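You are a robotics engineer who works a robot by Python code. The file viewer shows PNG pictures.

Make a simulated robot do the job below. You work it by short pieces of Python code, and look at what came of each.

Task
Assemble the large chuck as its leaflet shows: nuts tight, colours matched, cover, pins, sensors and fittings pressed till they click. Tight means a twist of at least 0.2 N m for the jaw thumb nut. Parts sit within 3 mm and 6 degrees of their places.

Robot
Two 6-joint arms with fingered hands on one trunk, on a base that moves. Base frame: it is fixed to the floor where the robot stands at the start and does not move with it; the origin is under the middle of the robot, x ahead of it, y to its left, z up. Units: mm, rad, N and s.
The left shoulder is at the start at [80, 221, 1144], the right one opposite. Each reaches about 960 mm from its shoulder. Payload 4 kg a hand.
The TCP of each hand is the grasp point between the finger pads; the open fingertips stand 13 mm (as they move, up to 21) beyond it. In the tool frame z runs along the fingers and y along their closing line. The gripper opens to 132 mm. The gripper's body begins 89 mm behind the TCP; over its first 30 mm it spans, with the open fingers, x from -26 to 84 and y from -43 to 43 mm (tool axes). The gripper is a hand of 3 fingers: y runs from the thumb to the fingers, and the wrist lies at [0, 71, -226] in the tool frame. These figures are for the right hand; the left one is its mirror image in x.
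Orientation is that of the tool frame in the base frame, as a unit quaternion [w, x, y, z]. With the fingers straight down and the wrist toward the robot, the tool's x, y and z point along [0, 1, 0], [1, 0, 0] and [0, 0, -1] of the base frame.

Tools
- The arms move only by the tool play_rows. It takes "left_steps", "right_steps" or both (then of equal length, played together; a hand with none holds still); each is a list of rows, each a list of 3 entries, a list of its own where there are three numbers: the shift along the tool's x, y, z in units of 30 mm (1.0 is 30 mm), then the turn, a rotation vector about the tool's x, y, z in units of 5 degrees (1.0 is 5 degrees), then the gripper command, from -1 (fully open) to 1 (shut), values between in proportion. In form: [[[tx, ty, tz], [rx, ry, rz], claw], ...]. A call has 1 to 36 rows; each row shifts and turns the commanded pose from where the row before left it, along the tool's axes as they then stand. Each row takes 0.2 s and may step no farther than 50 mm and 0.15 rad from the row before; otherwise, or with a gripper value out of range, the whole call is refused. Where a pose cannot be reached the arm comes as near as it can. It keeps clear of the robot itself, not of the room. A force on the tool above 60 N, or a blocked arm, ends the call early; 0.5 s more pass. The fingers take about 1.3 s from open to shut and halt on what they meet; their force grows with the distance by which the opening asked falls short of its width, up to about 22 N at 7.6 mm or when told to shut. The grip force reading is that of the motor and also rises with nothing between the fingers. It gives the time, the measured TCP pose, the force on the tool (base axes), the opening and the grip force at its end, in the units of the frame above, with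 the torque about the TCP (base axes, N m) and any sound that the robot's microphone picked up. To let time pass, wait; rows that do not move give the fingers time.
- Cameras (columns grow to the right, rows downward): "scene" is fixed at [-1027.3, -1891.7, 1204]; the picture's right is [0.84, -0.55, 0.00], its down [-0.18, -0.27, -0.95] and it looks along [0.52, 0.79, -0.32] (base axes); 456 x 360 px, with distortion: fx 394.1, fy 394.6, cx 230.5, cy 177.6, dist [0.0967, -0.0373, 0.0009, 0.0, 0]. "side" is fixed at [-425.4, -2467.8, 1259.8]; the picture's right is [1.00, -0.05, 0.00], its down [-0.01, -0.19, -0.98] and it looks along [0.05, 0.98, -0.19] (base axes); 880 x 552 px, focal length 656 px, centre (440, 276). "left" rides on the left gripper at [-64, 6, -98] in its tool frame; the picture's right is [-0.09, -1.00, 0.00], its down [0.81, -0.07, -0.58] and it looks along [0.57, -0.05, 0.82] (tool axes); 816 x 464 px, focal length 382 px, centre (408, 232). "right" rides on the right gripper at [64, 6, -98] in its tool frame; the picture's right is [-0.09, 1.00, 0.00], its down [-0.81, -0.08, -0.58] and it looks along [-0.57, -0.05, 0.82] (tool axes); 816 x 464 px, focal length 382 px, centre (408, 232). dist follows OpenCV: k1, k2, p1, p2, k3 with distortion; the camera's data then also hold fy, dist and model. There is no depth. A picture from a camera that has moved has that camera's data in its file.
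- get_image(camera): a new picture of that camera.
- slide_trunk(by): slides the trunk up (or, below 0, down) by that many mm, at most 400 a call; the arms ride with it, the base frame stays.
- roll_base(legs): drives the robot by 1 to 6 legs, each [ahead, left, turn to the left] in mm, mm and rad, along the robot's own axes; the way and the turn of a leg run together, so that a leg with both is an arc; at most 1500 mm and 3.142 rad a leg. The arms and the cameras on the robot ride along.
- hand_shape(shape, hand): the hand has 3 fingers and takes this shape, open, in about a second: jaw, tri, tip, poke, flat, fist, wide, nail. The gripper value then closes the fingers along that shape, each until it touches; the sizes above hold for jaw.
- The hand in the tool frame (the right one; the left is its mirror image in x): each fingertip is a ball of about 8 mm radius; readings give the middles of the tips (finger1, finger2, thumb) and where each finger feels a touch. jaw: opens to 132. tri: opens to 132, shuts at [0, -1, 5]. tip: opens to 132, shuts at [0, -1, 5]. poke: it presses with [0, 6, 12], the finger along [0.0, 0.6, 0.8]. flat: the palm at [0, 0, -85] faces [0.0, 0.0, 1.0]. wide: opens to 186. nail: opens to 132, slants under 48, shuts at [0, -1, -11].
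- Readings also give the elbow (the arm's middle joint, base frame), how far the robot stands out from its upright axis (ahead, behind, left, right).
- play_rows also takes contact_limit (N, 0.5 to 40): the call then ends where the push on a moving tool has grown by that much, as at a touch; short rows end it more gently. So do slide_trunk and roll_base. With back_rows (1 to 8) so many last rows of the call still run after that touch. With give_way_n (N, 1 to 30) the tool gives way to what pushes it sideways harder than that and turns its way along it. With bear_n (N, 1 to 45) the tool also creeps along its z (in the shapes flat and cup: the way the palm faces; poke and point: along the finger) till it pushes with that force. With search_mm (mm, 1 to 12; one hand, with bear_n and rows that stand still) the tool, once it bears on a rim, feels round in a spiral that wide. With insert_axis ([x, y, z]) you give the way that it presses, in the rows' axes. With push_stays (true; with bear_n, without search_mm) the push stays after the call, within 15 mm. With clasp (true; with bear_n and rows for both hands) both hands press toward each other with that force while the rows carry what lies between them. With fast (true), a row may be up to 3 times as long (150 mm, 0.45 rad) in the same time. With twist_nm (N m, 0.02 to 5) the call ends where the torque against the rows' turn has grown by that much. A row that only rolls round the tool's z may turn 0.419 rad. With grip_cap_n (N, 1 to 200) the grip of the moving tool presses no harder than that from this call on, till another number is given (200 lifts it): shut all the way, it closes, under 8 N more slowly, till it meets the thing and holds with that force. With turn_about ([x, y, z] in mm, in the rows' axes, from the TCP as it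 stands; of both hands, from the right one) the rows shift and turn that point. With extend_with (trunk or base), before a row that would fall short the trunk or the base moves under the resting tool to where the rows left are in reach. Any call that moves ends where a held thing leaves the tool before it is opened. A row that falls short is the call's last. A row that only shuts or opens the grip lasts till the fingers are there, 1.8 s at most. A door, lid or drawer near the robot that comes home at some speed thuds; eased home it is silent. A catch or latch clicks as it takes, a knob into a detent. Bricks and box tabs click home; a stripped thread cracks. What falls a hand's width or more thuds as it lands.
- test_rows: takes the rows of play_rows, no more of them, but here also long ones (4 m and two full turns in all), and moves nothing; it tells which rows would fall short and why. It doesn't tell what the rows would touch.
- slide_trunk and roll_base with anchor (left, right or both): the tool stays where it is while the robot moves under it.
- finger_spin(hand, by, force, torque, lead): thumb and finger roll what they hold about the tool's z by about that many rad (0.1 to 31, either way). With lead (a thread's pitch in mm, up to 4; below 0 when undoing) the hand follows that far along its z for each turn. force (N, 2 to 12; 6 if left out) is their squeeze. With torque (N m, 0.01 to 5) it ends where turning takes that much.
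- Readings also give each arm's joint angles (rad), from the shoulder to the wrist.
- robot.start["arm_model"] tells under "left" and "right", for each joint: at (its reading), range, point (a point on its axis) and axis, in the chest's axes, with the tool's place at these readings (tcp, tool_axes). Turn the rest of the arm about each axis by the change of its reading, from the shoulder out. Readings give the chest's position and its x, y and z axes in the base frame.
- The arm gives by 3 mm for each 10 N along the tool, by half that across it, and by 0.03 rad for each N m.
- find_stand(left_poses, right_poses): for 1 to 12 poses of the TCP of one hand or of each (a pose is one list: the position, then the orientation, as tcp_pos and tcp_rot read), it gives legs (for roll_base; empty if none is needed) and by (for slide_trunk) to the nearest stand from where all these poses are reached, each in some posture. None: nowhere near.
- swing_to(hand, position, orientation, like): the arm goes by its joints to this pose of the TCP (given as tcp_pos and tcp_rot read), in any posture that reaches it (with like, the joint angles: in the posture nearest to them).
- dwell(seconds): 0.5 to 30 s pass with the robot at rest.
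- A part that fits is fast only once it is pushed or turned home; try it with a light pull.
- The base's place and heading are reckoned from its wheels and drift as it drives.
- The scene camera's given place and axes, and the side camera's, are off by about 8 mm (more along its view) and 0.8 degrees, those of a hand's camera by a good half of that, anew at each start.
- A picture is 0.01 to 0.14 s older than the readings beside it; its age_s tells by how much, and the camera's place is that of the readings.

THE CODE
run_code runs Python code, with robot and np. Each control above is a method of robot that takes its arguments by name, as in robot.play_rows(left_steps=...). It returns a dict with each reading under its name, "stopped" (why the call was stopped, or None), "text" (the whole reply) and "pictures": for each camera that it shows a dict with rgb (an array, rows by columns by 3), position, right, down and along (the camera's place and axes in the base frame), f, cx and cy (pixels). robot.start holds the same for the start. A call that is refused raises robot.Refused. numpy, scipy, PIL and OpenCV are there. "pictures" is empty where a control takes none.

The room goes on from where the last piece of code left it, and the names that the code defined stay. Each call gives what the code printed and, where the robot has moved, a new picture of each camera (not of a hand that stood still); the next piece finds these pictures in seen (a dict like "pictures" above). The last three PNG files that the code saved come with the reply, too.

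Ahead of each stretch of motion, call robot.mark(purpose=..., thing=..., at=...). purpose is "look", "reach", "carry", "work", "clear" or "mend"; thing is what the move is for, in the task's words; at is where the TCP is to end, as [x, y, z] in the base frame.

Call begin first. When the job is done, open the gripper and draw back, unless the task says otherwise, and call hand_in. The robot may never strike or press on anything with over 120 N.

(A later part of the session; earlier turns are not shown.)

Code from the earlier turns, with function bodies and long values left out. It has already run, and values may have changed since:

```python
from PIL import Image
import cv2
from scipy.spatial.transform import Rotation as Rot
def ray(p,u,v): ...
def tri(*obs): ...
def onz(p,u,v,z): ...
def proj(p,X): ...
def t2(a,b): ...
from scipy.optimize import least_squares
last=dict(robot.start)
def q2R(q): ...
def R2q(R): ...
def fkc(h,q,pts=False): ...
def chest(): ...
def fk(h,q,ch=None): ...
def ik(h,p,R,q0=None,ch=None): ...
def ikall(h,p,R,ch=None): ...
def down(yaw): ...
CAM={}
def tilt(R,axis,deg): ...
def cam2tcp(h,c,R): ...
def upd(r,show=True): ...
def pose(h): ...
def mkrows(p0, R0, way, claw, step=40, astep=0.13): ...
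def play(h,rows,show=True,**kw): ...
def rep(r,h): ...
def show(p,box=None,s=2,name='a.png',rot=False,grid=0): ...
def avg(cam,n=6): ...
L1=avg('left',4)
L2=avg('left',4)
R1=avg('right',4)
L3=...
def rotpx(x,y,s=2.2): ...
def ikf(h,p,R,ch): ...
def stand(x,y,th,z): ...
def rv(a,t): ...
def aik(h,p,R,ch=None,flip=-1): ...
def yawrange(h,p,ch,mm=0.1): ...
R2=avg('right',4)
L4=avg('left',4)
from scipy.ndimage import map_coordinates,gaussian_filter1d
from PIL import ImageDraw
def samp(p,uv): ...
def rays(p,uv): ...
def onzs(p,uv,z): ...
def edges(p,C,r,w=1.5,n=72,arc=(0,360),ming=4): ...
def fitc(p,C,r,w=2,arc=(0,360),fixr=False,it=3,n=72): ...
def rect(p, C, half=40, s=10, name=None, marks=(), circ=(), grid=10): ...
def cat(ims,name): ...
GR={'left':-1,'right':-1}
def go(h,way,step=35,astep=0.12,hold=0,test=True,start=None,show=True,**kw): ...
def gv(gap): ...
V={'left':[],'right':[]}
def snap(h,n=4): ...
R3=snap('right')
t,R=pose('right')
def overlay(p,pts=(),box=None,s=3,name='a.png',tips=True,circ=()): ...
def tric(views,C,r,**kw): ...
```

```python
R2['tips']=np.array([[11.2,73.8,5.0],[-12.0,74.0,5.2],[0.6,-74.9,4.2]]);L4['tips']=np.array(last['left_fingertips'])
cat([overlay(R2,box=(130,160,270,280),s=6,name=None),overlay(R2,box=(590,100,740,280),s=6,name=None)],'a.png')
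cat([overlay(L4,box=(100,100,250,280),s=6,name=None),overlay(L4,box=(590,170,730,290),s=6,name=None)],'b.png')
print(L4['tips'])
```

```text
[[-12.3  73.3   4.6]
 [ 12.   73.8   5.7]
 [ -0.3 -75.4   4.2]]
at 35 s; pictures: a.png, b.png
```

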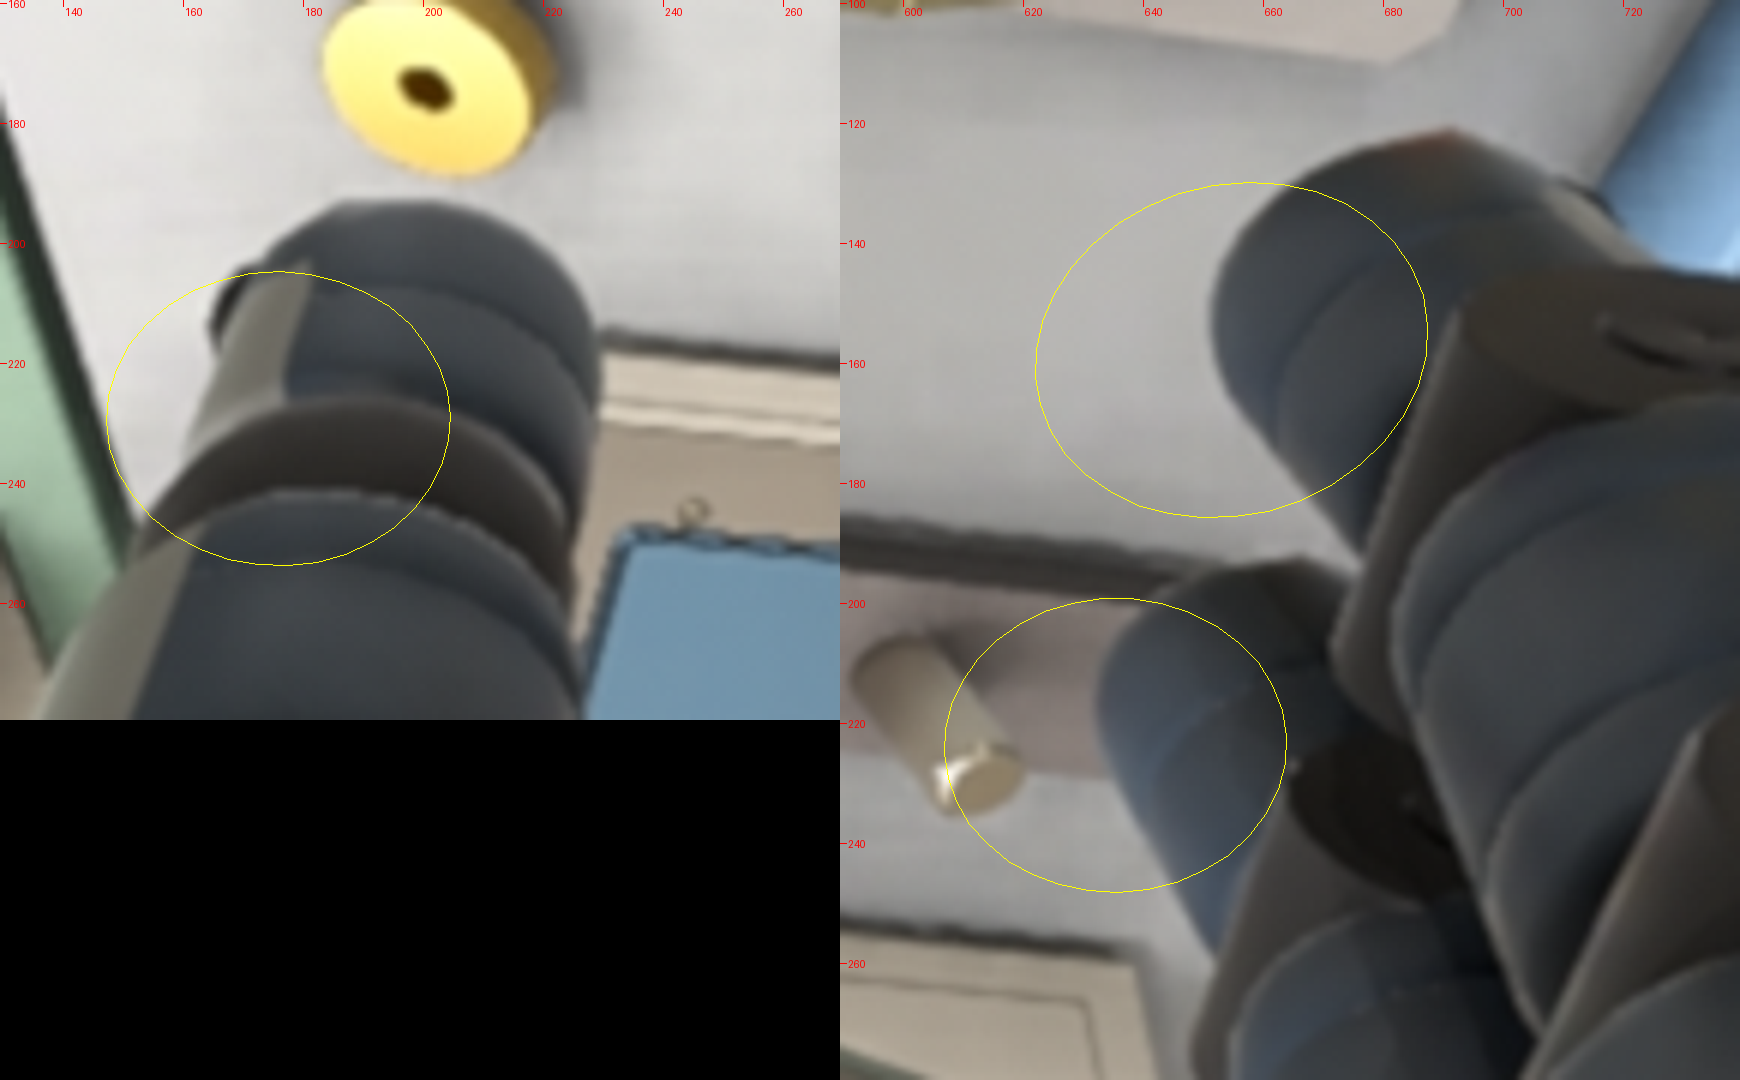

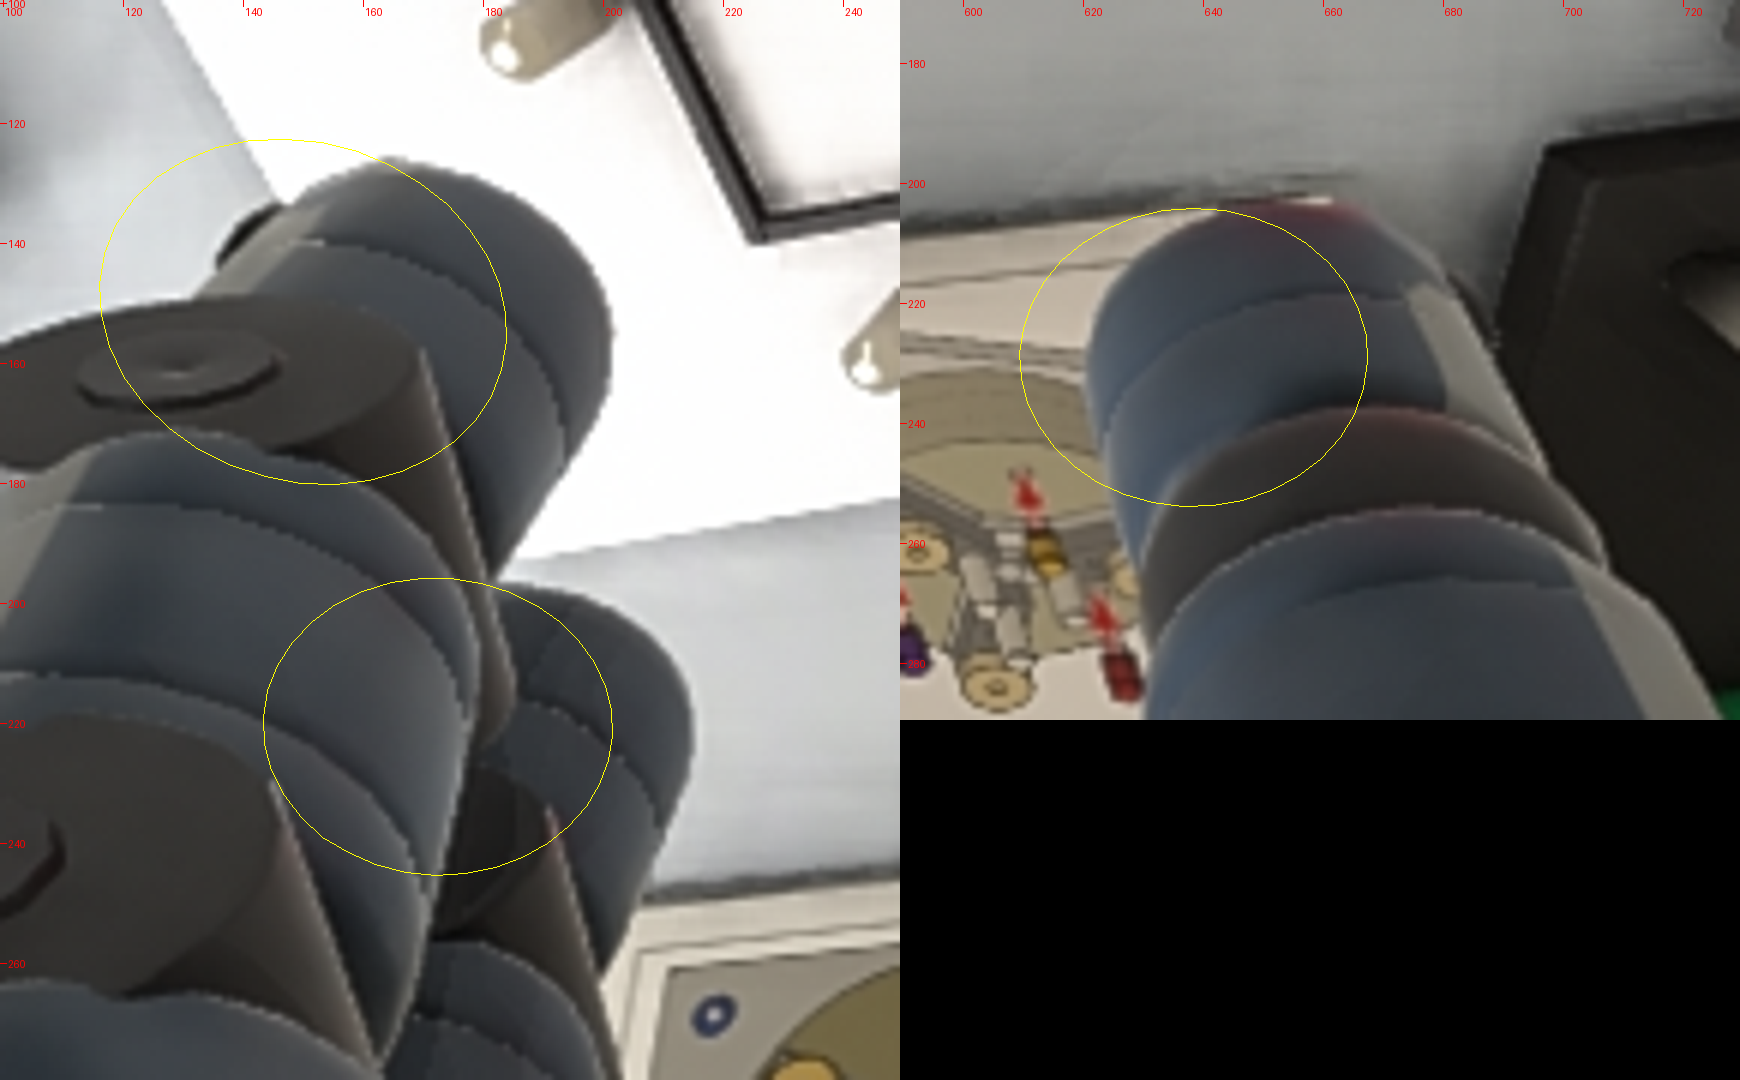

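```python
NOM={}
for h,sx in (('right',1),('left',-1)):
    Rs=[p['R'].T@np.c_[p['right'],p['down'],p['along']] for p in V[h]]+[CAM[h][1]]
    U,_,Vt=np.linalg.svd(np.mean(Rs,0));NOM[h]=(np.array([64.1*sx,6.2,-97.6]),U@Vt)
def prep(p,h):
    if 'raw' not in p:
        Rc=np.c_[p['right'],p['down'],p['along']];U,_,Vt=np.linalg.svd(Rc);Rc=U@Vt
        p['raw']=(np.array(p['position']),Rc);p['h']=h
        p['Rt']=Rc@NOM[h][1].T;p['pt']=p['raw'][0]-p['Rt']@NOM[h][0]
    return p
MNT={'right':np.zeros(6),'left':np.zeros(6)}   # shift in tool axes (mm), turn in camera axes (rad)
def campose(p,m,d=None):
    h=p['h'];Rt,pt=p['Rt'],p['pt']
    if d is not None: Rt=Rot.from_rotvec(d[3:]).as_matrix()@Rt;pt=pt+d[:3]
    return pt+Rt@(NOM[h][0]+m[:3]),Rt@NOM[h][1]@Rot.from_rotvec(m[3:]).as_matrix()
def apply(p,d=None):
    c,Rc=campose(p,MNT[p['h']],d);p['position']=c;p['right'],p['down'],p['along']=Rc.T;return p
VW={'R1':prep(R1,'right'),'R2':prep(R2,'right'),'R3':prep(R3,'right'),'L1':prep(L1,'left'),'L2':prep(L2,'left'),'L3':prep(L3,'left'),'L4':prep(L4,'left')}
OLD={'R1','L1','L2','L3'}
OBS=[];TIP=[];PT={};PRI={}
def ob(v,n,uv,s=0.5): 
    OBS[:]=[o for o in OBS if not(o[0]==v and o[1]==n)];OBS.append((v,n,np.array(uv,float),s))
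def tipob(v,i,du,dv,s=2.5):
    p=VW[v];X=p['tips'][i];c,Rc=NOM[p['h']];d=Rc.T@(X-c);TIP.append((p['h'],X,np.array([408+p['f']*d[0]/d[2]+du,232+p['f']*d[1]/d[2]+dv]),s))
for a in [('R2',2,24.5,-8),('R2',0,29,-7),('R2',1,25.3,-6),('R3',2,30,-6),('R3',0,31,-7),('R3',1,26,-6),('L4',0,16.5,3),('L4',1,12.5,1),('L4',2,12,0)]: tipob(*a)
FIX=[]  # (hand, point in tool frame, uv, sigma)
def ba(verbose=True):
    names=sorted({o[1] for o in OBS if sum(1 for q in OBS if q[1]==o[1])>1});obs=[o for o in OBS if o[1] in names]
    vs=sorted({o[0] for o in obs})
    for n in names:
        if n not in PT: PT[n]=tri(*[(VW[o[0]],*o[2]) for o in obs if o[1]==n])[0]
    x0=np.r_[MNT['right'],MNT['left'],np.zeros(3),np.zeros(6*len(vs)),np.concatenate([PT[n] for n in names])]
    ov=np.array([vs.index(o[0]) for o in obs]);on=np.array([names.index(o[1]) for o in obs]);ouv=np.array([o[2] for o in obs]);osg=np.array([o[3] for o in obs])
    def un(x):
        m={'right':x[:6],'left':x[6:12]};b=x[12:15];D=x[15:15+6*len(vs)].reshape(-1,6);X=x[15+6*len(vs):].reshape(-1,3)
        DD=D.copy()
        for i,v in enumerate(vs):
            if v in OLD: DD[i]+=np.r_[np.array([b[0],b[1],0])+np.cross([0,0,b[2]],VW[v]['pt']),0,0,b[2]]
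        return m,b,D,DD,X
    def f(x):
        m,b,D,DD,X=un(x);cp=[campose(VW[v],m[VW[v]['h']],DD[i]) for i,v in enumerate(vs)]
        c=np.array([a[0] for a in cp])[ov];Rc=np.array([a[1] for a in cp])[ov]
        d=np.einsum('nji,nj->ni',Rc,X[on]-c);e=(np.array([408,232])+381.7*d[:,:2]/d[:,2:]-ouv)/osg[:,None]
        r=[e.ravel()]
        for h,Xt,uv,s in TIP+FIX:
            d=(NOM[h][1]@Rot.from_rotvec(m[h][3:]).as_matrix()).T@(Xt-NOM[h][0]-m[h][:3]);r.append((np.array([408,232])+381.7*d[:2]/d[2]-uv)/s)
        for h in m: r.append(m[h]/[5,5,5,.008,.008,.008])
        r.append(b/[3,3,.005]);r.append((D/[.35,.35,.35,.001,.001,.001]).ravel())
        for n,(val,sg) in PRI.items():
            if n in names: r.append((X[names.index(n)]-val)/sg)
        return np.concatenate(r)
    s=least_squares(f,x0,loss='soft_l1',x_scale='jac');m,b,D,DD,X=un(s.x)
    for h in m: MNT[h]=m[h].copy()
    for i,n in enumerate(names): PT[n]=X[i].copy()
    for v in VW: apply(VW[v],DD[vs.index(v)] if v in vs else None)
    if verbose:
        cov=np.linalg.inv(s.jac.T@s.jac);sd_=np.sqrt(np.diag(cov))
        for k,h in enumerate(('right','left')): print(h,m[h][:3],np.degrees(m[h][3:]),'sd',sd_[6*k:6*k+3].round(1),np.degrees(sd_[6*k+3:6*k+6]).round(2))
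        print('drive',b,'view shifts rms',D[:,:3].std().round(2),np.degrees(D[:,3:].std()).round(3))
        e=s.fun[:2*len(obs)].reshape(-1,2)*osg[:,None];print('px rms',e.std().round(2),[(o[0],o[1],ee.round(1)) for o,ee in zip(obs,e) if np.abs(ee).max()>2.5*o[3]])
        if verbose>1:
            for n in names: print(' ',n,PT[n].round(1))
def cob(v,n,uv,z,r,s=0.4,**kw):
    p=VW[v];f=fitc(p,onz(p,*uv,z),r,**kw);ob(v,n,f['uv'],s);print(v,n,f['uv'].round(1),round(f['r'],2),f['n']);return f
cob('R1','red',(477,197),900,12);cob('R2','red',(687,25),900,12)
cob('R1','purple',(361,183),900,12);cob('R2','purple',(541,3),900,12)
cob('R1','yellow',(437,86),900,12);cob('R1','blue',(315,37),860,12);cob('R1','green',(551,69),860,12)
cob('R1','coverH',(148,208),856,8);cob('R2','coverH',(235,78),856,8);cob('R3','coverH',(424,291),856,8)
def blob(v,n,uv,rad=6,s=0.5,dark=True):
    p=VW[v];u,w=uv
    for i in range(3):
        u0,v0=int(round(u)),int(round(w));yy,xx=np.mgrid[v0-rad:v0+rad+1,u0-rad:u0+rad+1];g=p['rgb'][yy.clip(0,463),xx.clip(0,815)].astype(float).max(-1)
        mk=np.hypot(xx-u,yy-w)<=rad
        if not dark: g=255-g
        th=(g[mk].min()+np.percentile(g[mk],75))/2;wt=np.clip(th-g,0,(th-g[mk].min())*0.5)*mk;u,w=(wt*xx).sum()/wt.sum(),(wt*yy).sum()/wt.sum()
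    ob(v,n,(u,w),s);print(v,n,round(u,1),round(w,1))
for n,a in dict(screwR=[('R1',(314,192)),('R2',(447,51))],screwL=[('R1',(508,213.5)),('R2',(679,84))],nutAH=[('R1',(128,275)),('R2',(200.5,174)),('R3',(400.6,373.5))],rscrew=[('R2',(292,178)),('R3',(494,355))],gfit=[('R2',(322,193)),('R3',(537,372.5))],bfit=[('R1',(276,299)),('R2',(381,199)),('R3',(606,363))]).items():
    for v,uv in a: blob(v,n,uv,rad=8 if 'screw' in n else 5)
ob('R1','rod',rotpx(1588,785),1.0);ob('R3','rod',(407.7,181.5),0.7)
ba(2)
```

```text
R1 red [476.8 196.5] 11.79 69
R2 red [686.4  25.4] 12.14 64
R1 purple [361.1 183.2] 11.84 72
R2 purple [541.7   3.4] 12.24 38
R1 yellow [436.8  85.7] 12.14 72
R1 blue [315.3  36.2] 11.73 72
R1 green [551.   69.2] 11.72 72
R1 coverH [147.9 208.1] 7.47 71
R2 coverH [234.8  79.8] 7.76 71
R3 coverH [423.9 290.7] 7.56 67
R1 screwR 314.2 191.7
R2 screwR 446.6 51.3
R1 screwL 507.3 213.5
R2 screwL 678.5 83.4
R1 nutAH 127.7 274.4
R2 nutAH 200.7 174.4
R3 nutAH 400.9 373.5
R2 rscrew 292.7 177.5
R3 rscrew 494.1 354.9
R2 gfit 320.7 193.5
R3 gfit 537.0 372.8
R1 bfit 275.0 298.0
R2 bfit 380.8 199.7
R3 bfit 606.3 363.6
right [-1.207 -8.861 -1.702] [ 0.161  0.025 -0.445] sd [0.8 0.9 0.9] [0.3  0.29 0.2 ]
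left [-0.214  3.97  -0.295] [ 0.008 -0.079  0.109] sd [1.  1.4 0.9] [0.45 0.46 0.3 ]
drive [ 0.832  1.157 -0.   ] view shifts rms 0.07 0.009
px rms 0.13 []
  bfit [ 717.8 -390.8  882.6]
  coverH [ 665.8 -507.1  857.9]
  gfit [ 724.3 -435.3  882.5]
  nutAH [ 742.2 -529.3  865.3]
  purple [ 570.1 -337.7  903.7]
  red [ 559.4 -258.9  903.3]
  rod [ 567.6 -509.5  893.4]
  rscrew [ 726.9 -460.4  864.4]
  screwL [ 588.4 -214.3  862.2]
  screwR [ 610.1 -372.6  862.5]
at 35 s; pictures: none, as the robot has not moved
```

```python
def cpose(h):
    g=robot.get_image(camera=h)['pictures'][h];p=prep(dict(g),h);return p['pt'],p['Rt']
pose_r=pose
def snap(h,name=None,n=4):
    p=avg(h,n);prep(p,h);apply(p);p['tcp'],p['R']=p['pt'],p['Rt'];p['tips']=np.array(last[h+'_fingertips']);p['q']=last[h+'_joint angles']
    if name: VW[name]=p
    return p
def go(h,way,step=35,astep=0.12,hold=0,test=True,show=True,**kw):
    p,R=cpose(h)
    rows=mkrows(p,R,way,GR[h],step,astep)
    rows+= [[[0,0,0],[0,0,0],rows[-1][2]]]*hold
    if test:
        t=robot.test_rows(**{h+'_steps':rows})['text']
        if 'fall short' in t: print(t);raise RuntimeError('short')
    r=play(h,rows,False,**kw);GR[h]=rows[-1][2]
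    if show: rep(r,h)
    return r
def rep(r,h):
    p,R=cpose(h)
    print(f"t={r.get('time_s')} {h}",p.round(1),'yaw',round(np.degrees(np.arctan2(R[1,1],R[0,1]))%360,1),'z',R[:2,2],'F',r.get(h+'_wrist_force'),'T',r.get(h+'_ft_torque'),'gap',r.get(h+'_finger_gap'),'gf',r.get(h+'_finger_force'),'stopped:',r.get('stopped'))
    known=('time_s','left_','right_','trunk travel','robot x','stands out','chest ','stopped','stops so far','left joints allow','right joints allow')
    for l in r['text'].split('\n'):
        if not l.startswith(known) or l.startswith(h+'_touch'): print('   |',l)
def grip(h,c,n=1,**kw):
    r=play(h,[[[0,0,0],[0,0,0],c]]*n,True,**kw);GR[h]=c;print('   tips',last[h+'_fingertips']);return r
R=down(90);tgt=PT['rod']-R@[0,2.8,0]
r=go('right',[(tgt+[0,0,18],R,gv(40),20),(tgt,R,None,10)],hold=1)
R4=snap('right','R4');overlay(R4,[PT['rod']],box=(270,100,600,330),s=4,circ=[(PT['rod'],7)])
```

```text
t=36.2 right [ 565.6 -513.5  893.8] yaw 89.8 z [-0.003 -0.006] F [0.2, 0.5, 0.7] T [0.03, -0.03, 0.04] gap 39.6 gf 0.2 stopped: None
at 36 s; pictures: scene, right, side, a.png
```

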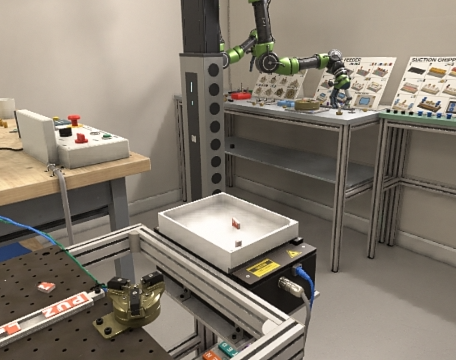

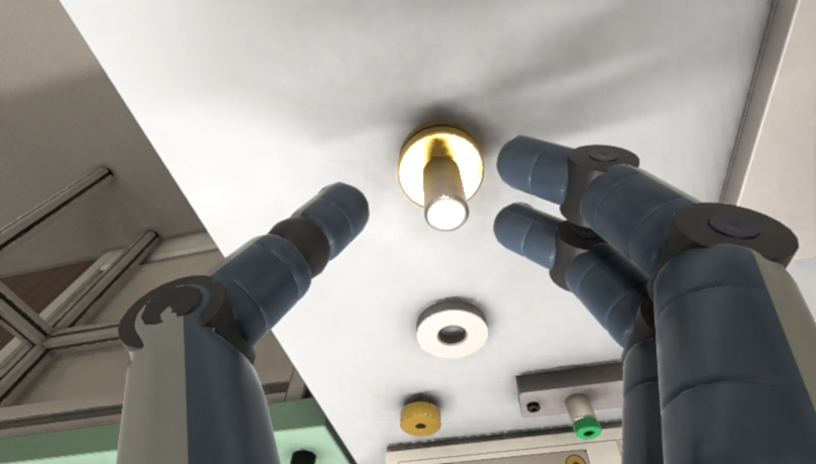

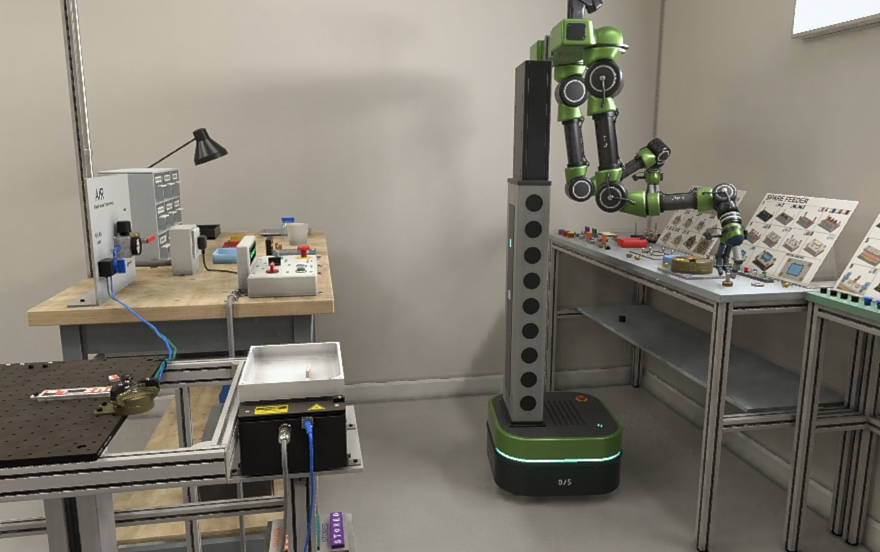

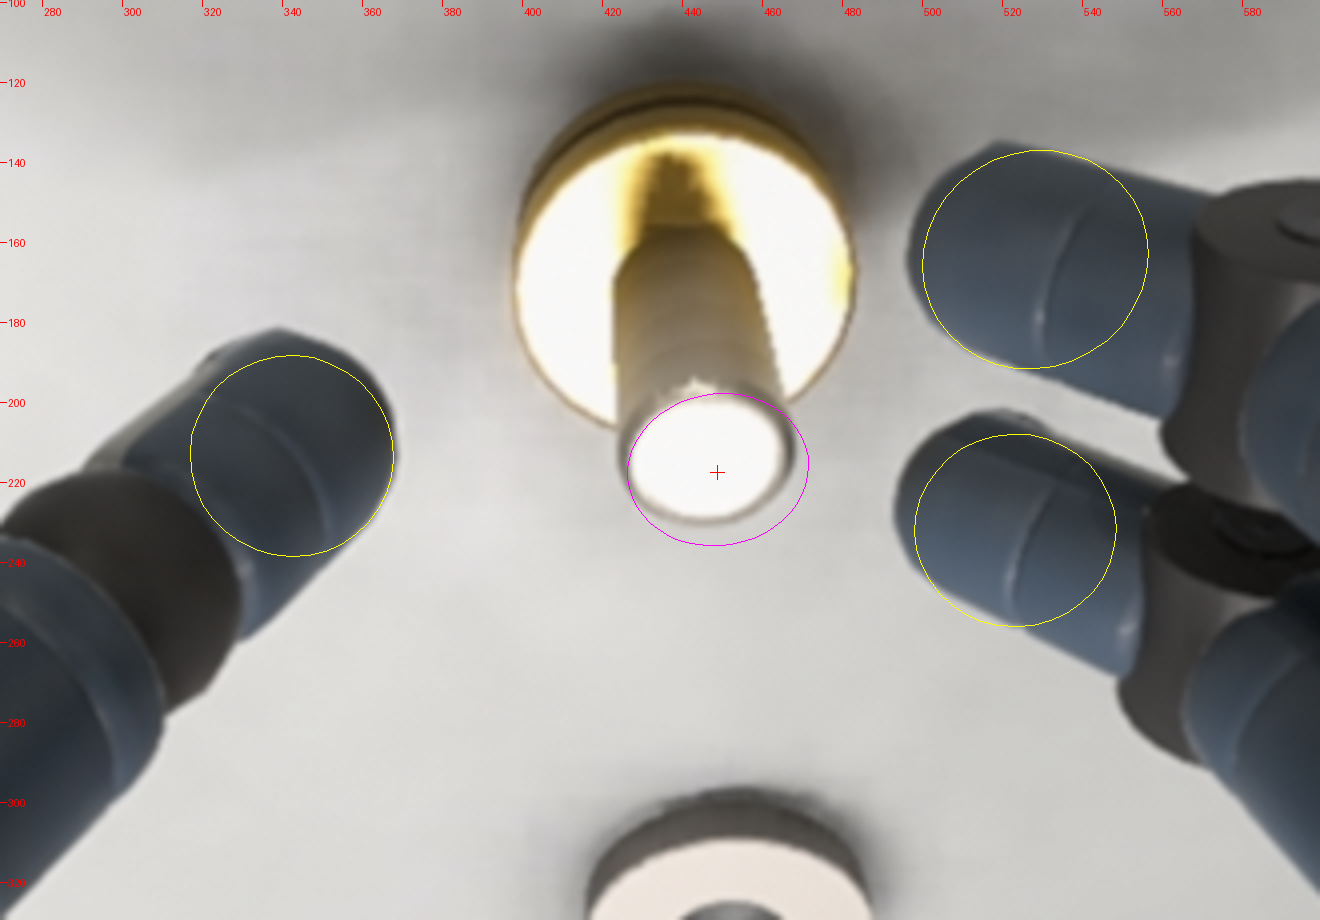

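```python
R4=snap('right','R4');print(R4['pt'],last['right_tcp_pos'])
def auto(v,names,quiet=True):
    p=VW[v]
    for n in names:
        uv=proj(p,PT[n])
        if not(5<uv[0]<810 and 5<uv[1]<459): continue
        if n in RAD:
            try: f=fitc(p,PT[n],RAD[n],w=2.5)
            except Exception as e: print(n,'fail');continue
            if f['n']<30 or abs(f['r']-RAD[n])>0.6: print(n,'poor',f['n'],round(f['r'],2));continue
            ob(v,n,f['uv'],0.4 if f['n']>50 else 0.8);print(n,(f['uv']-uv).round(1),round(f['r'],2),f['n'],end='; ')
        else:
            d=np.linalg.norm(PT[n]-p['position']);blob(v,n,uv,rad=int(round((4.6 if 'screw' in n else 3.6)*382/d))+1);print('   d',(OBS[-1][2]-uv).round(1))
    print()
RAD=dict(red=12,purple=12,yellow=12,blue=11.7,green=11.7,coverH=7.55)
auto('R4',['coverH','nutAH','rscrew','gfit'])
cob('R4','rod',(445.5,214.3),893,6.0,w=1.0);cob('R3','rod',(407.7,181.5),893,6.0,w=1.0)
ba(2)
```

```text
[ 565.6   -513.549  893.761] [566.7, -512.4, 893.8]
coverH [-2.  -2.2] 7.39 63; R4 nutAH 420.2 425.6
   d [-1.9 -1.8]
R4 rscrew 533.0 406.2
   d [-1.7 -2. ]
R4 gfit 588.3 433.0
   d [-1.5 -1.8]

R4 rod [446.  213.9] 5.68 66
R3 rod [407.8 181.6] 5.76 66
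right [-1.445 -8.634 -1.881] [ 0.302 -0.086 -0.384] sd [0.8 0.9 1. ] [0.29 0.28 0.19]
left [-0.214  3.97  -0.295] [ 0.008 -0.079  0.109] sd [1.  1.4 0.9] [0.45 0.46 0.3 ]
drive [ 0.595  1.902 -0.   ] view shifts rms 0.28 0.01
px rms 0.13 []
  bfit [ 718.2 -391.   881.2]
  coverH [ 665.7 -507.9  856.5]
  gfit [ 724.5 -435.7  881.3]
  nutAH [ 742.6 -530.4  863.7]
  purple [ 569.9 -337.4  902.7]
  red [ 559.3 -258.3  902.3]
  rod [ 567.3 -509.9  892.3]
  rscrew [ 727.3 -461.   862.8]
  screwL [ 588.5 -213.7  860.9]
  screwR [ 610.  -372.6  861.3]
at 36 s; pictures: none, as the robot has not moved
```

```python
def cpose(h):
    g=robot.get_image(camera=h)['pictures'][h];p=prep(dict(g),h);return (p['pt']+np.array(last[h+'_tcp_pos']))/2,p['Rt']
def snap(h,name=None,n=4):
    p=avg(h,n);prep(p,h);p['pt']=(p['pt']+np.array(last[h+'_tcp_pos']))/2;apply(p);p['tcp'],p['R']=p['pt'],p['Rt'];p['tips']=np.array(last[h+'_fingertips']);p['q']=last[h+'_joint angles']
    if name: VW[name]=p
    return p
R4['pt']=(R4['pt']+np.array(last['right_tcp_pos']))/2
r=play('right',[[[0,0,2/30],[0,0,0],gv(34)],[[0,0,0],[0,0,0],1]],grip_cap_n=16);GR['right']=1;print(last['right_fingertips'])
R5=snap('right','R5');overlay(R5,[PT['rod']],box=(270,100,600,330),s=4,circ=[(PT['rod'],7)])
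```

```text
t=38.7 right [ 567.  -513.   892.2] yaw 89.8 z [-0.002 -0.004] F [0.0, 0.2, -0.9] T [0.01, 0.02, -0.03] gap 6.3 gf 11.4 stopped: None
   | right_touch: [[5.2, 3.5, 2.5], [-8.0, 8.8, 4.7], [-0.8, -1.6, 3.7]]
[[12.1, 3.7, 3.1], [-11.9, 12.6, 4.8], [0.5, -9.2, 2.1]]
at 39 s; pictures: scene, right, side, a.png
```

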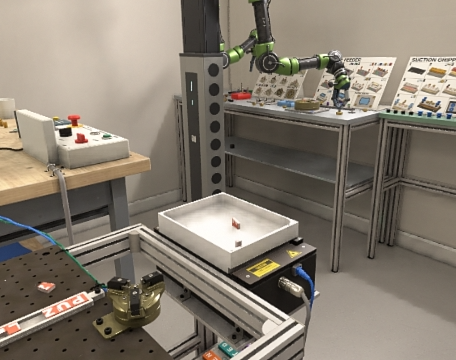

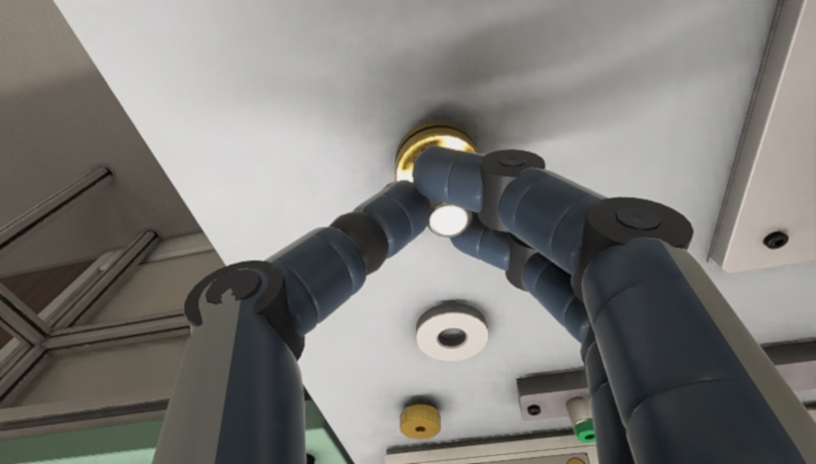

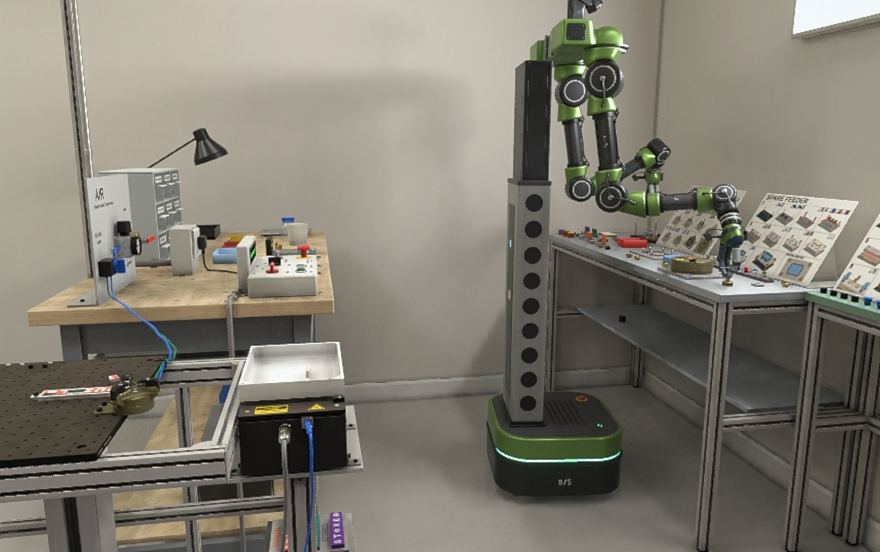

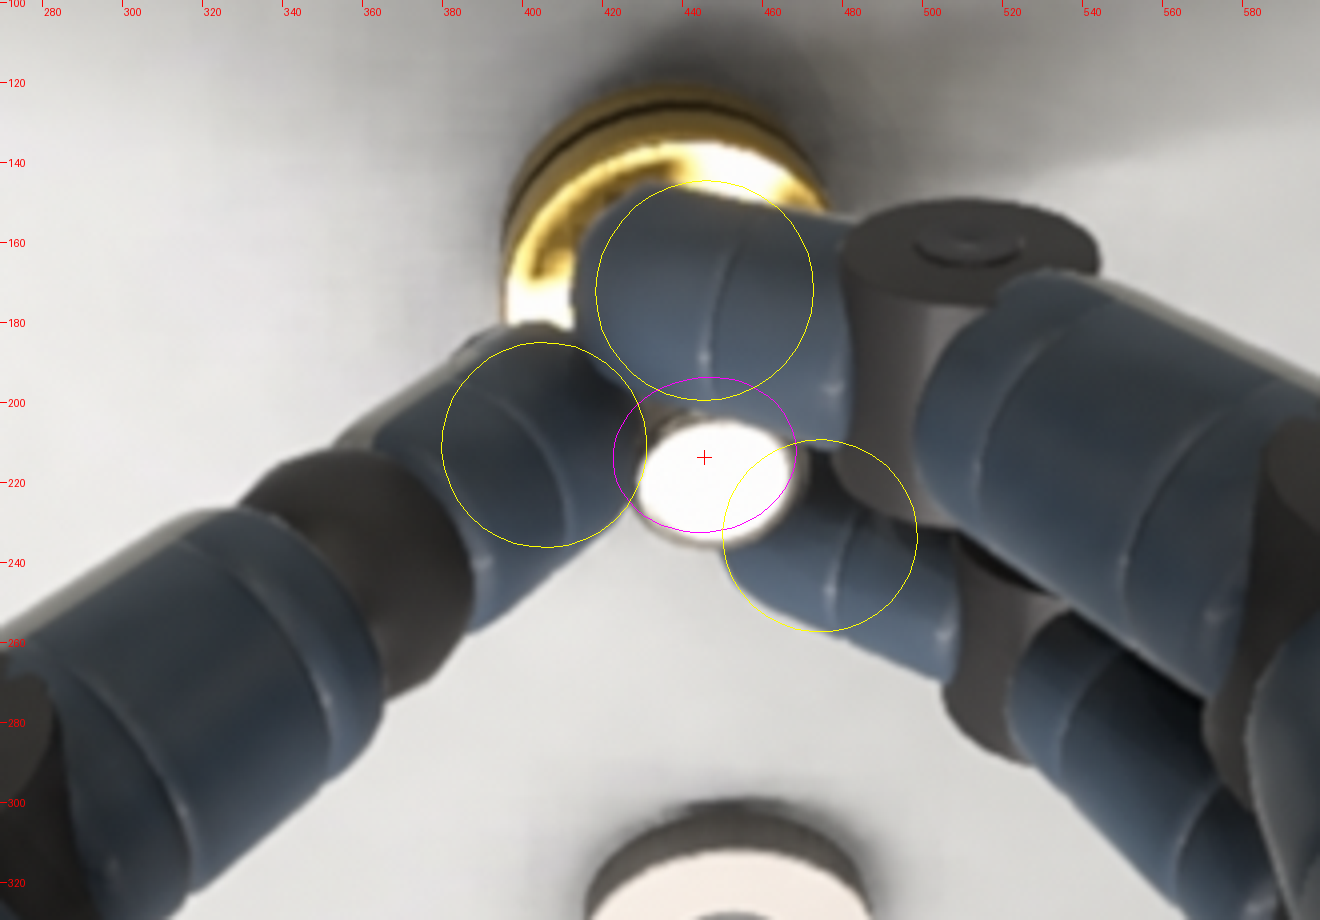

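```python
auto('R5',['coverH','nutAH','rscrew','screwR'])
ba(0)
zt=(PT['red'][2]+PT['purple'][2])/2
f=fitc(R1,onz(R1,437,86,zt),12);PT['yellow']=f['C']
CB=(PT['red']+PT['purple']+PT['yellow'])/3;print(CB,fitc(R1,CB,17,w=1.2)['C'],fitc(R1,CB,17,w=1.2)['r'],fitc(R1,CB,68,w=2)['C'],fitc(R1,CB,68,w=2)['r'])
for n,uv in (('blue',(315.3,36.2)),('green',(551,69.2))): PT[n]=onz(R1,*uv,860)
p,R=cpose('right');R=down(110);tgt=CB-R@[-1.5,3.5,0];tgt[2]=960
robot.mark(purpose='carry',thing='piston',at=[float(tgt[0]),float(tgt[1]),920])
r=go('right',[(p+[0,0,15],None,None,8),(p+[-4,35,66],down(95),None,28),(tgt,R,None,30)],hold=2);print(last['right_fingertips'])
R6=snap('right','R6');overlay(R6,[CB],box=(250,40,650,330),s=4,circ=[(CB,17)])
```

```text
coverH [0.3 1.8] 7.43 69; R5 nutAH 419.9 428.6
   d [0.2 1.5]
R5 rscrew 533.6 409.3
   d [0.3 1.8]
R5 screwR 775.3 238.4
   d [0.  1.2]

[ 541.899 -301.161  902.803] [ 541.737 -301.198  902.803] 17.020703764603816 [ 541.999 -300.964  902.803] 67.45933407533626
t=41.4 right [ 542.  -304.6  958.9] yaw 110.0 z [-0.003 -0.001] F [0.0, -0.6, -1.1] T [0.01, -0.01, 0.02] gap 4.9 gf 16.5 stopped: None
   | right_touch: [[5.8, 4.3, 1.3], [-8.1, 9.1, 3.6], [-0.8, 0.2, 1.9]]
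[[11.8, 2.6, 2.9], [-11.9, 12.6, 4.8], [-0.7, -6.8, 2.4]]
at 41 s; pictures: scene, right, side, a.png
```

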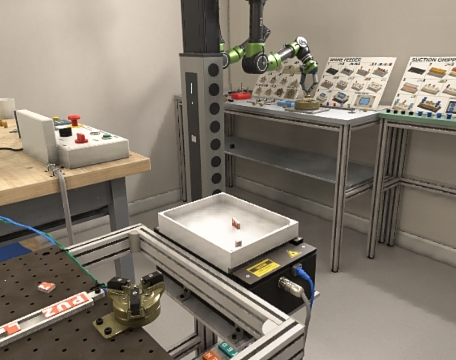

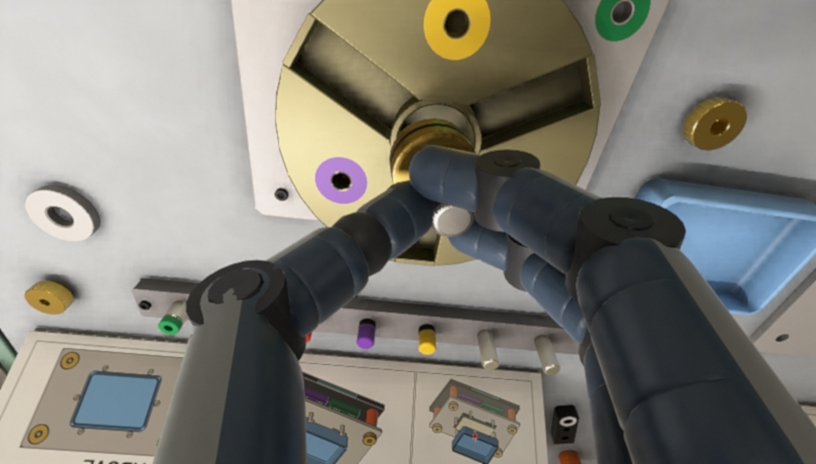

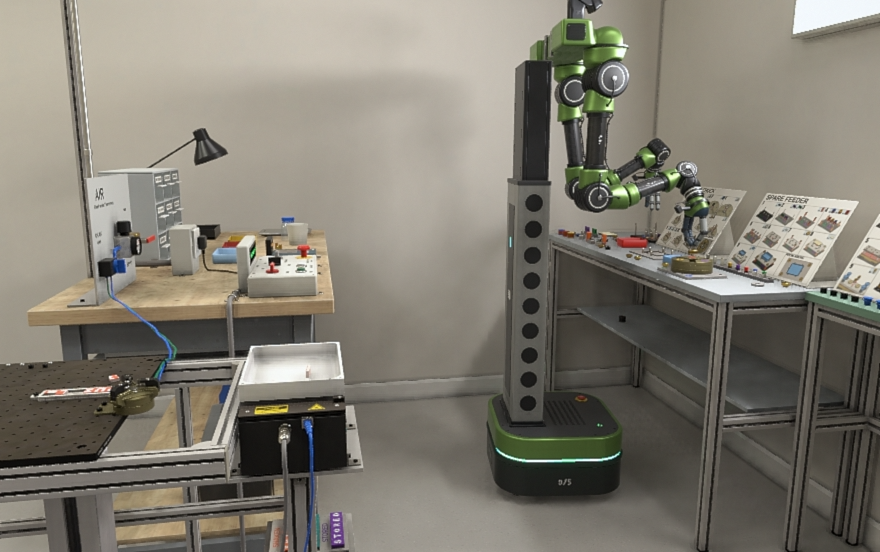

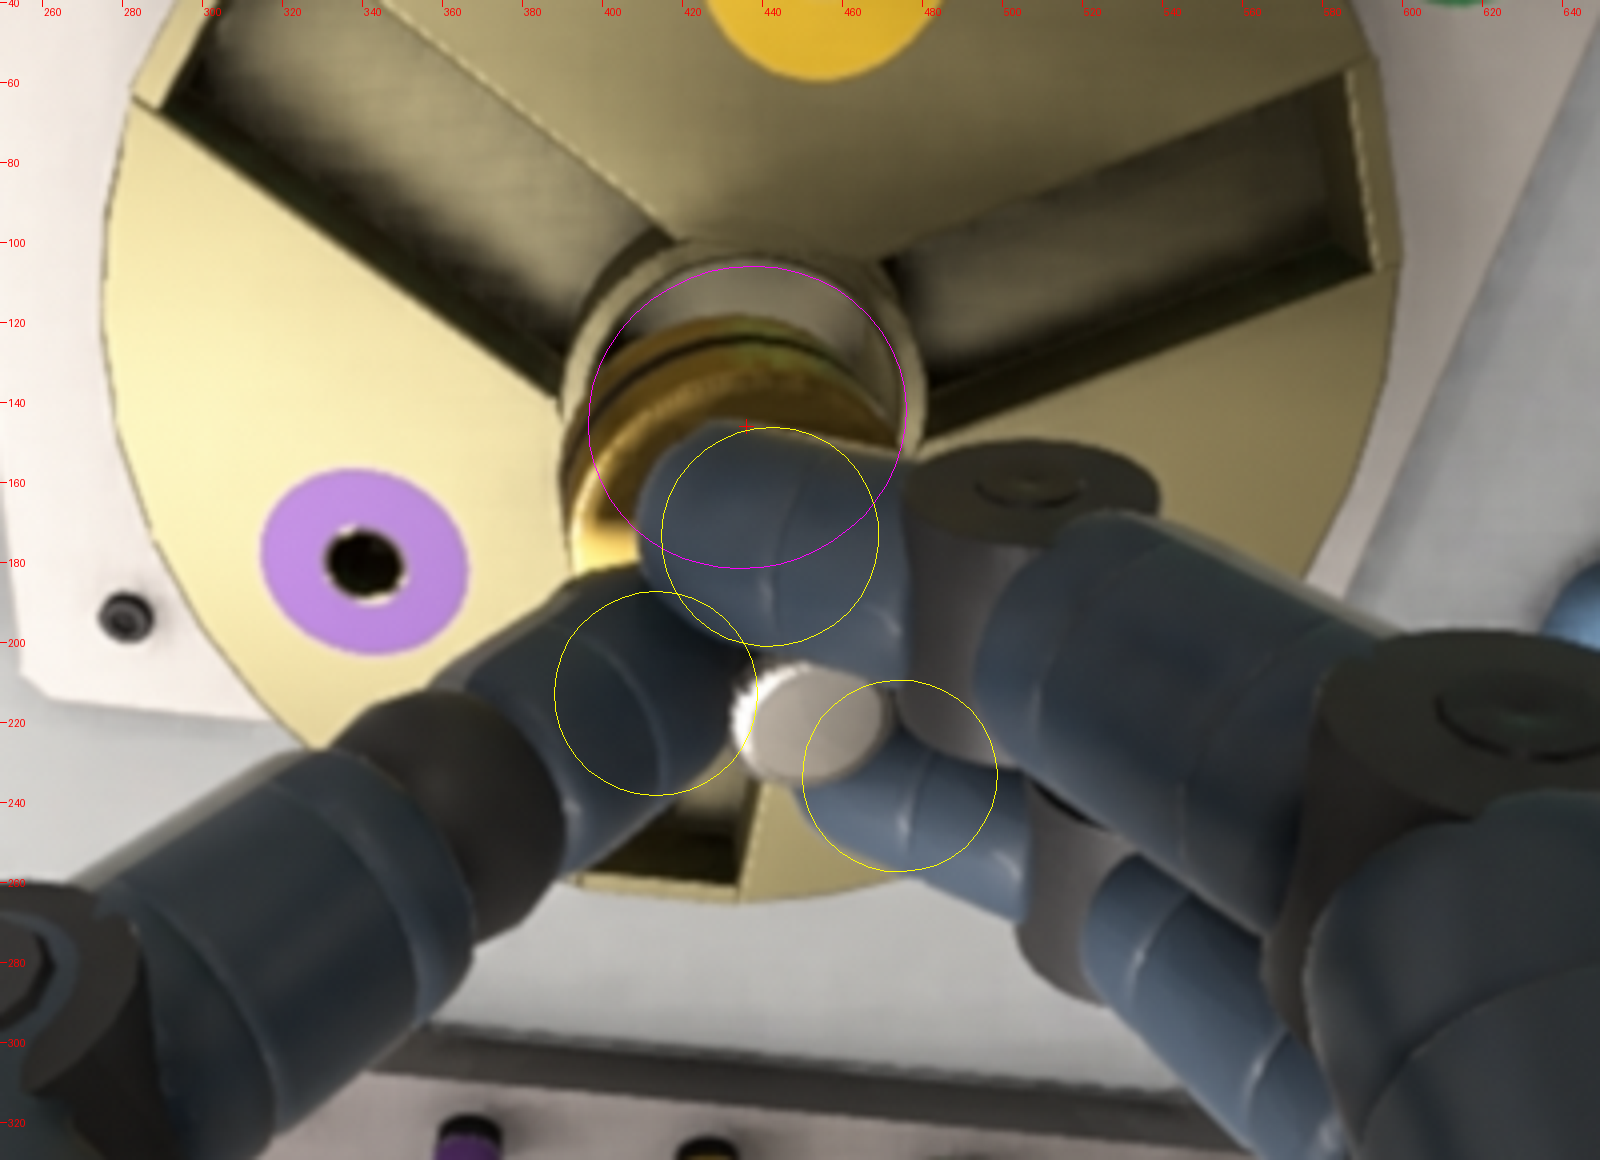

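```python
auto('R6',['purple','yellow','green','coverH','nutAH','rscrew','screwR','gfit'])
cob('R1','nutBH',(624,146),863,15,w=1.5);cob('R6','nutBH',(720,127),863,15,w=1.5)
ba(2)
CB=(PT['red']+PT['purple']+PT['yellow'])/3;print(CB)
ax=PT['rod']
for z in (862,863,864,865):
    for p in (R3,R4):
        f=fitc(p,[ax[0],ax[1],z],15.5,w=1);print(z,f['C']-[ax[0],ax[1],0],round(f['r'],2),f['n'],end=' | ')
    print()
cat([overlay(R4,box=(380,105,500,245),s=7,tips=False,name=None,circ=[([ax[0],ax[1],851],16),([ax[0],ax[1],857],16),([ax[0],ax[1],863],16)]),overlay(R6,box=(380,95,500,245),s=7,tips=False,name=None)],'a.png')
```

```text
purple [-0.6 -2.2] 11.75 72; yellow [-1.2 -2.5] 11.99 51; green [-0.6 -1.8] 11.78 45; coverH [ 0.9 -1.5] 7.28 72; R6 nutAH 44.3 301.9
   d [ 0.8 -1.4]
R6 rscrew 145.2 304.5
   d [ 0.7 -1.5]
R6 screwR 281.6 193.7
   d [-0.1 -1.5]
R6 gfit 167.8 327.8
   d [-0.1 -1.8]

R1 nutBH [624.1 145.1] 13.55 65
R6 nutBH [719.7 125.7] 13.51 52
right [-1.695 -8.508 -1.726] [ 0.303 -0.087 -0.555] sd [0.7 0.7 0.9] [0.22 0.18 0.13]
left [-0.214  3.97  -0.295] [ 0.008 -0.079  0.109] sd [1.  1.4 0.9] [0.45 0.46 0.3 ]
drive [-0.181  0.646  0.001] view shifts rms 0.2 0.017
px rms 0.13 []
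  bfit [ 718.  -390.8  881.4]
  coverH [ 665.9 -507.5  857.1]
  gfit [ 724.1 -435.5  881.8]
  green [ 475.2 -231.5  859. ]
  nutAH [ 742.7 -529.8  864.2]
  nutBH [ 507.  -160.1  868.5]
  purple [ 569.8 -337.7  902.7]
  red [ 559.  -258.6  901.9]
  rod [ 567.5 -509.7  893.3]
  rscrew [ 727.2 -460.6  863.2]
  screwL [ 588.  -213.9  860.4]
  screwR [ 609.9 -372.8  861.3]
  yellow [ 496.1 -307.7  902.1]
[ 541.649 -301.338  902.229]
862 [  1.268  -0.158 862.   ] 15.56 59 | 862 [  1.303   0.005 862.   ] 15.64 60 | 
863 [  0.828  -0.118 863.   ] 15.47 59 | 863 [  0.806  -0.037 863.   ] 15.52 60 | 
864 [  0.391  -0.072 864.   ] 15.38 59 | 864 [  0.316  -0.067 864.   ] 15.41 60 | 
865 [ -0.035  -0.037 865.   ] 15.29 59 | 865 [ -0.173  -0.103 865.   ] 15.29 61 |
at 41 s; pictures: a.png
```

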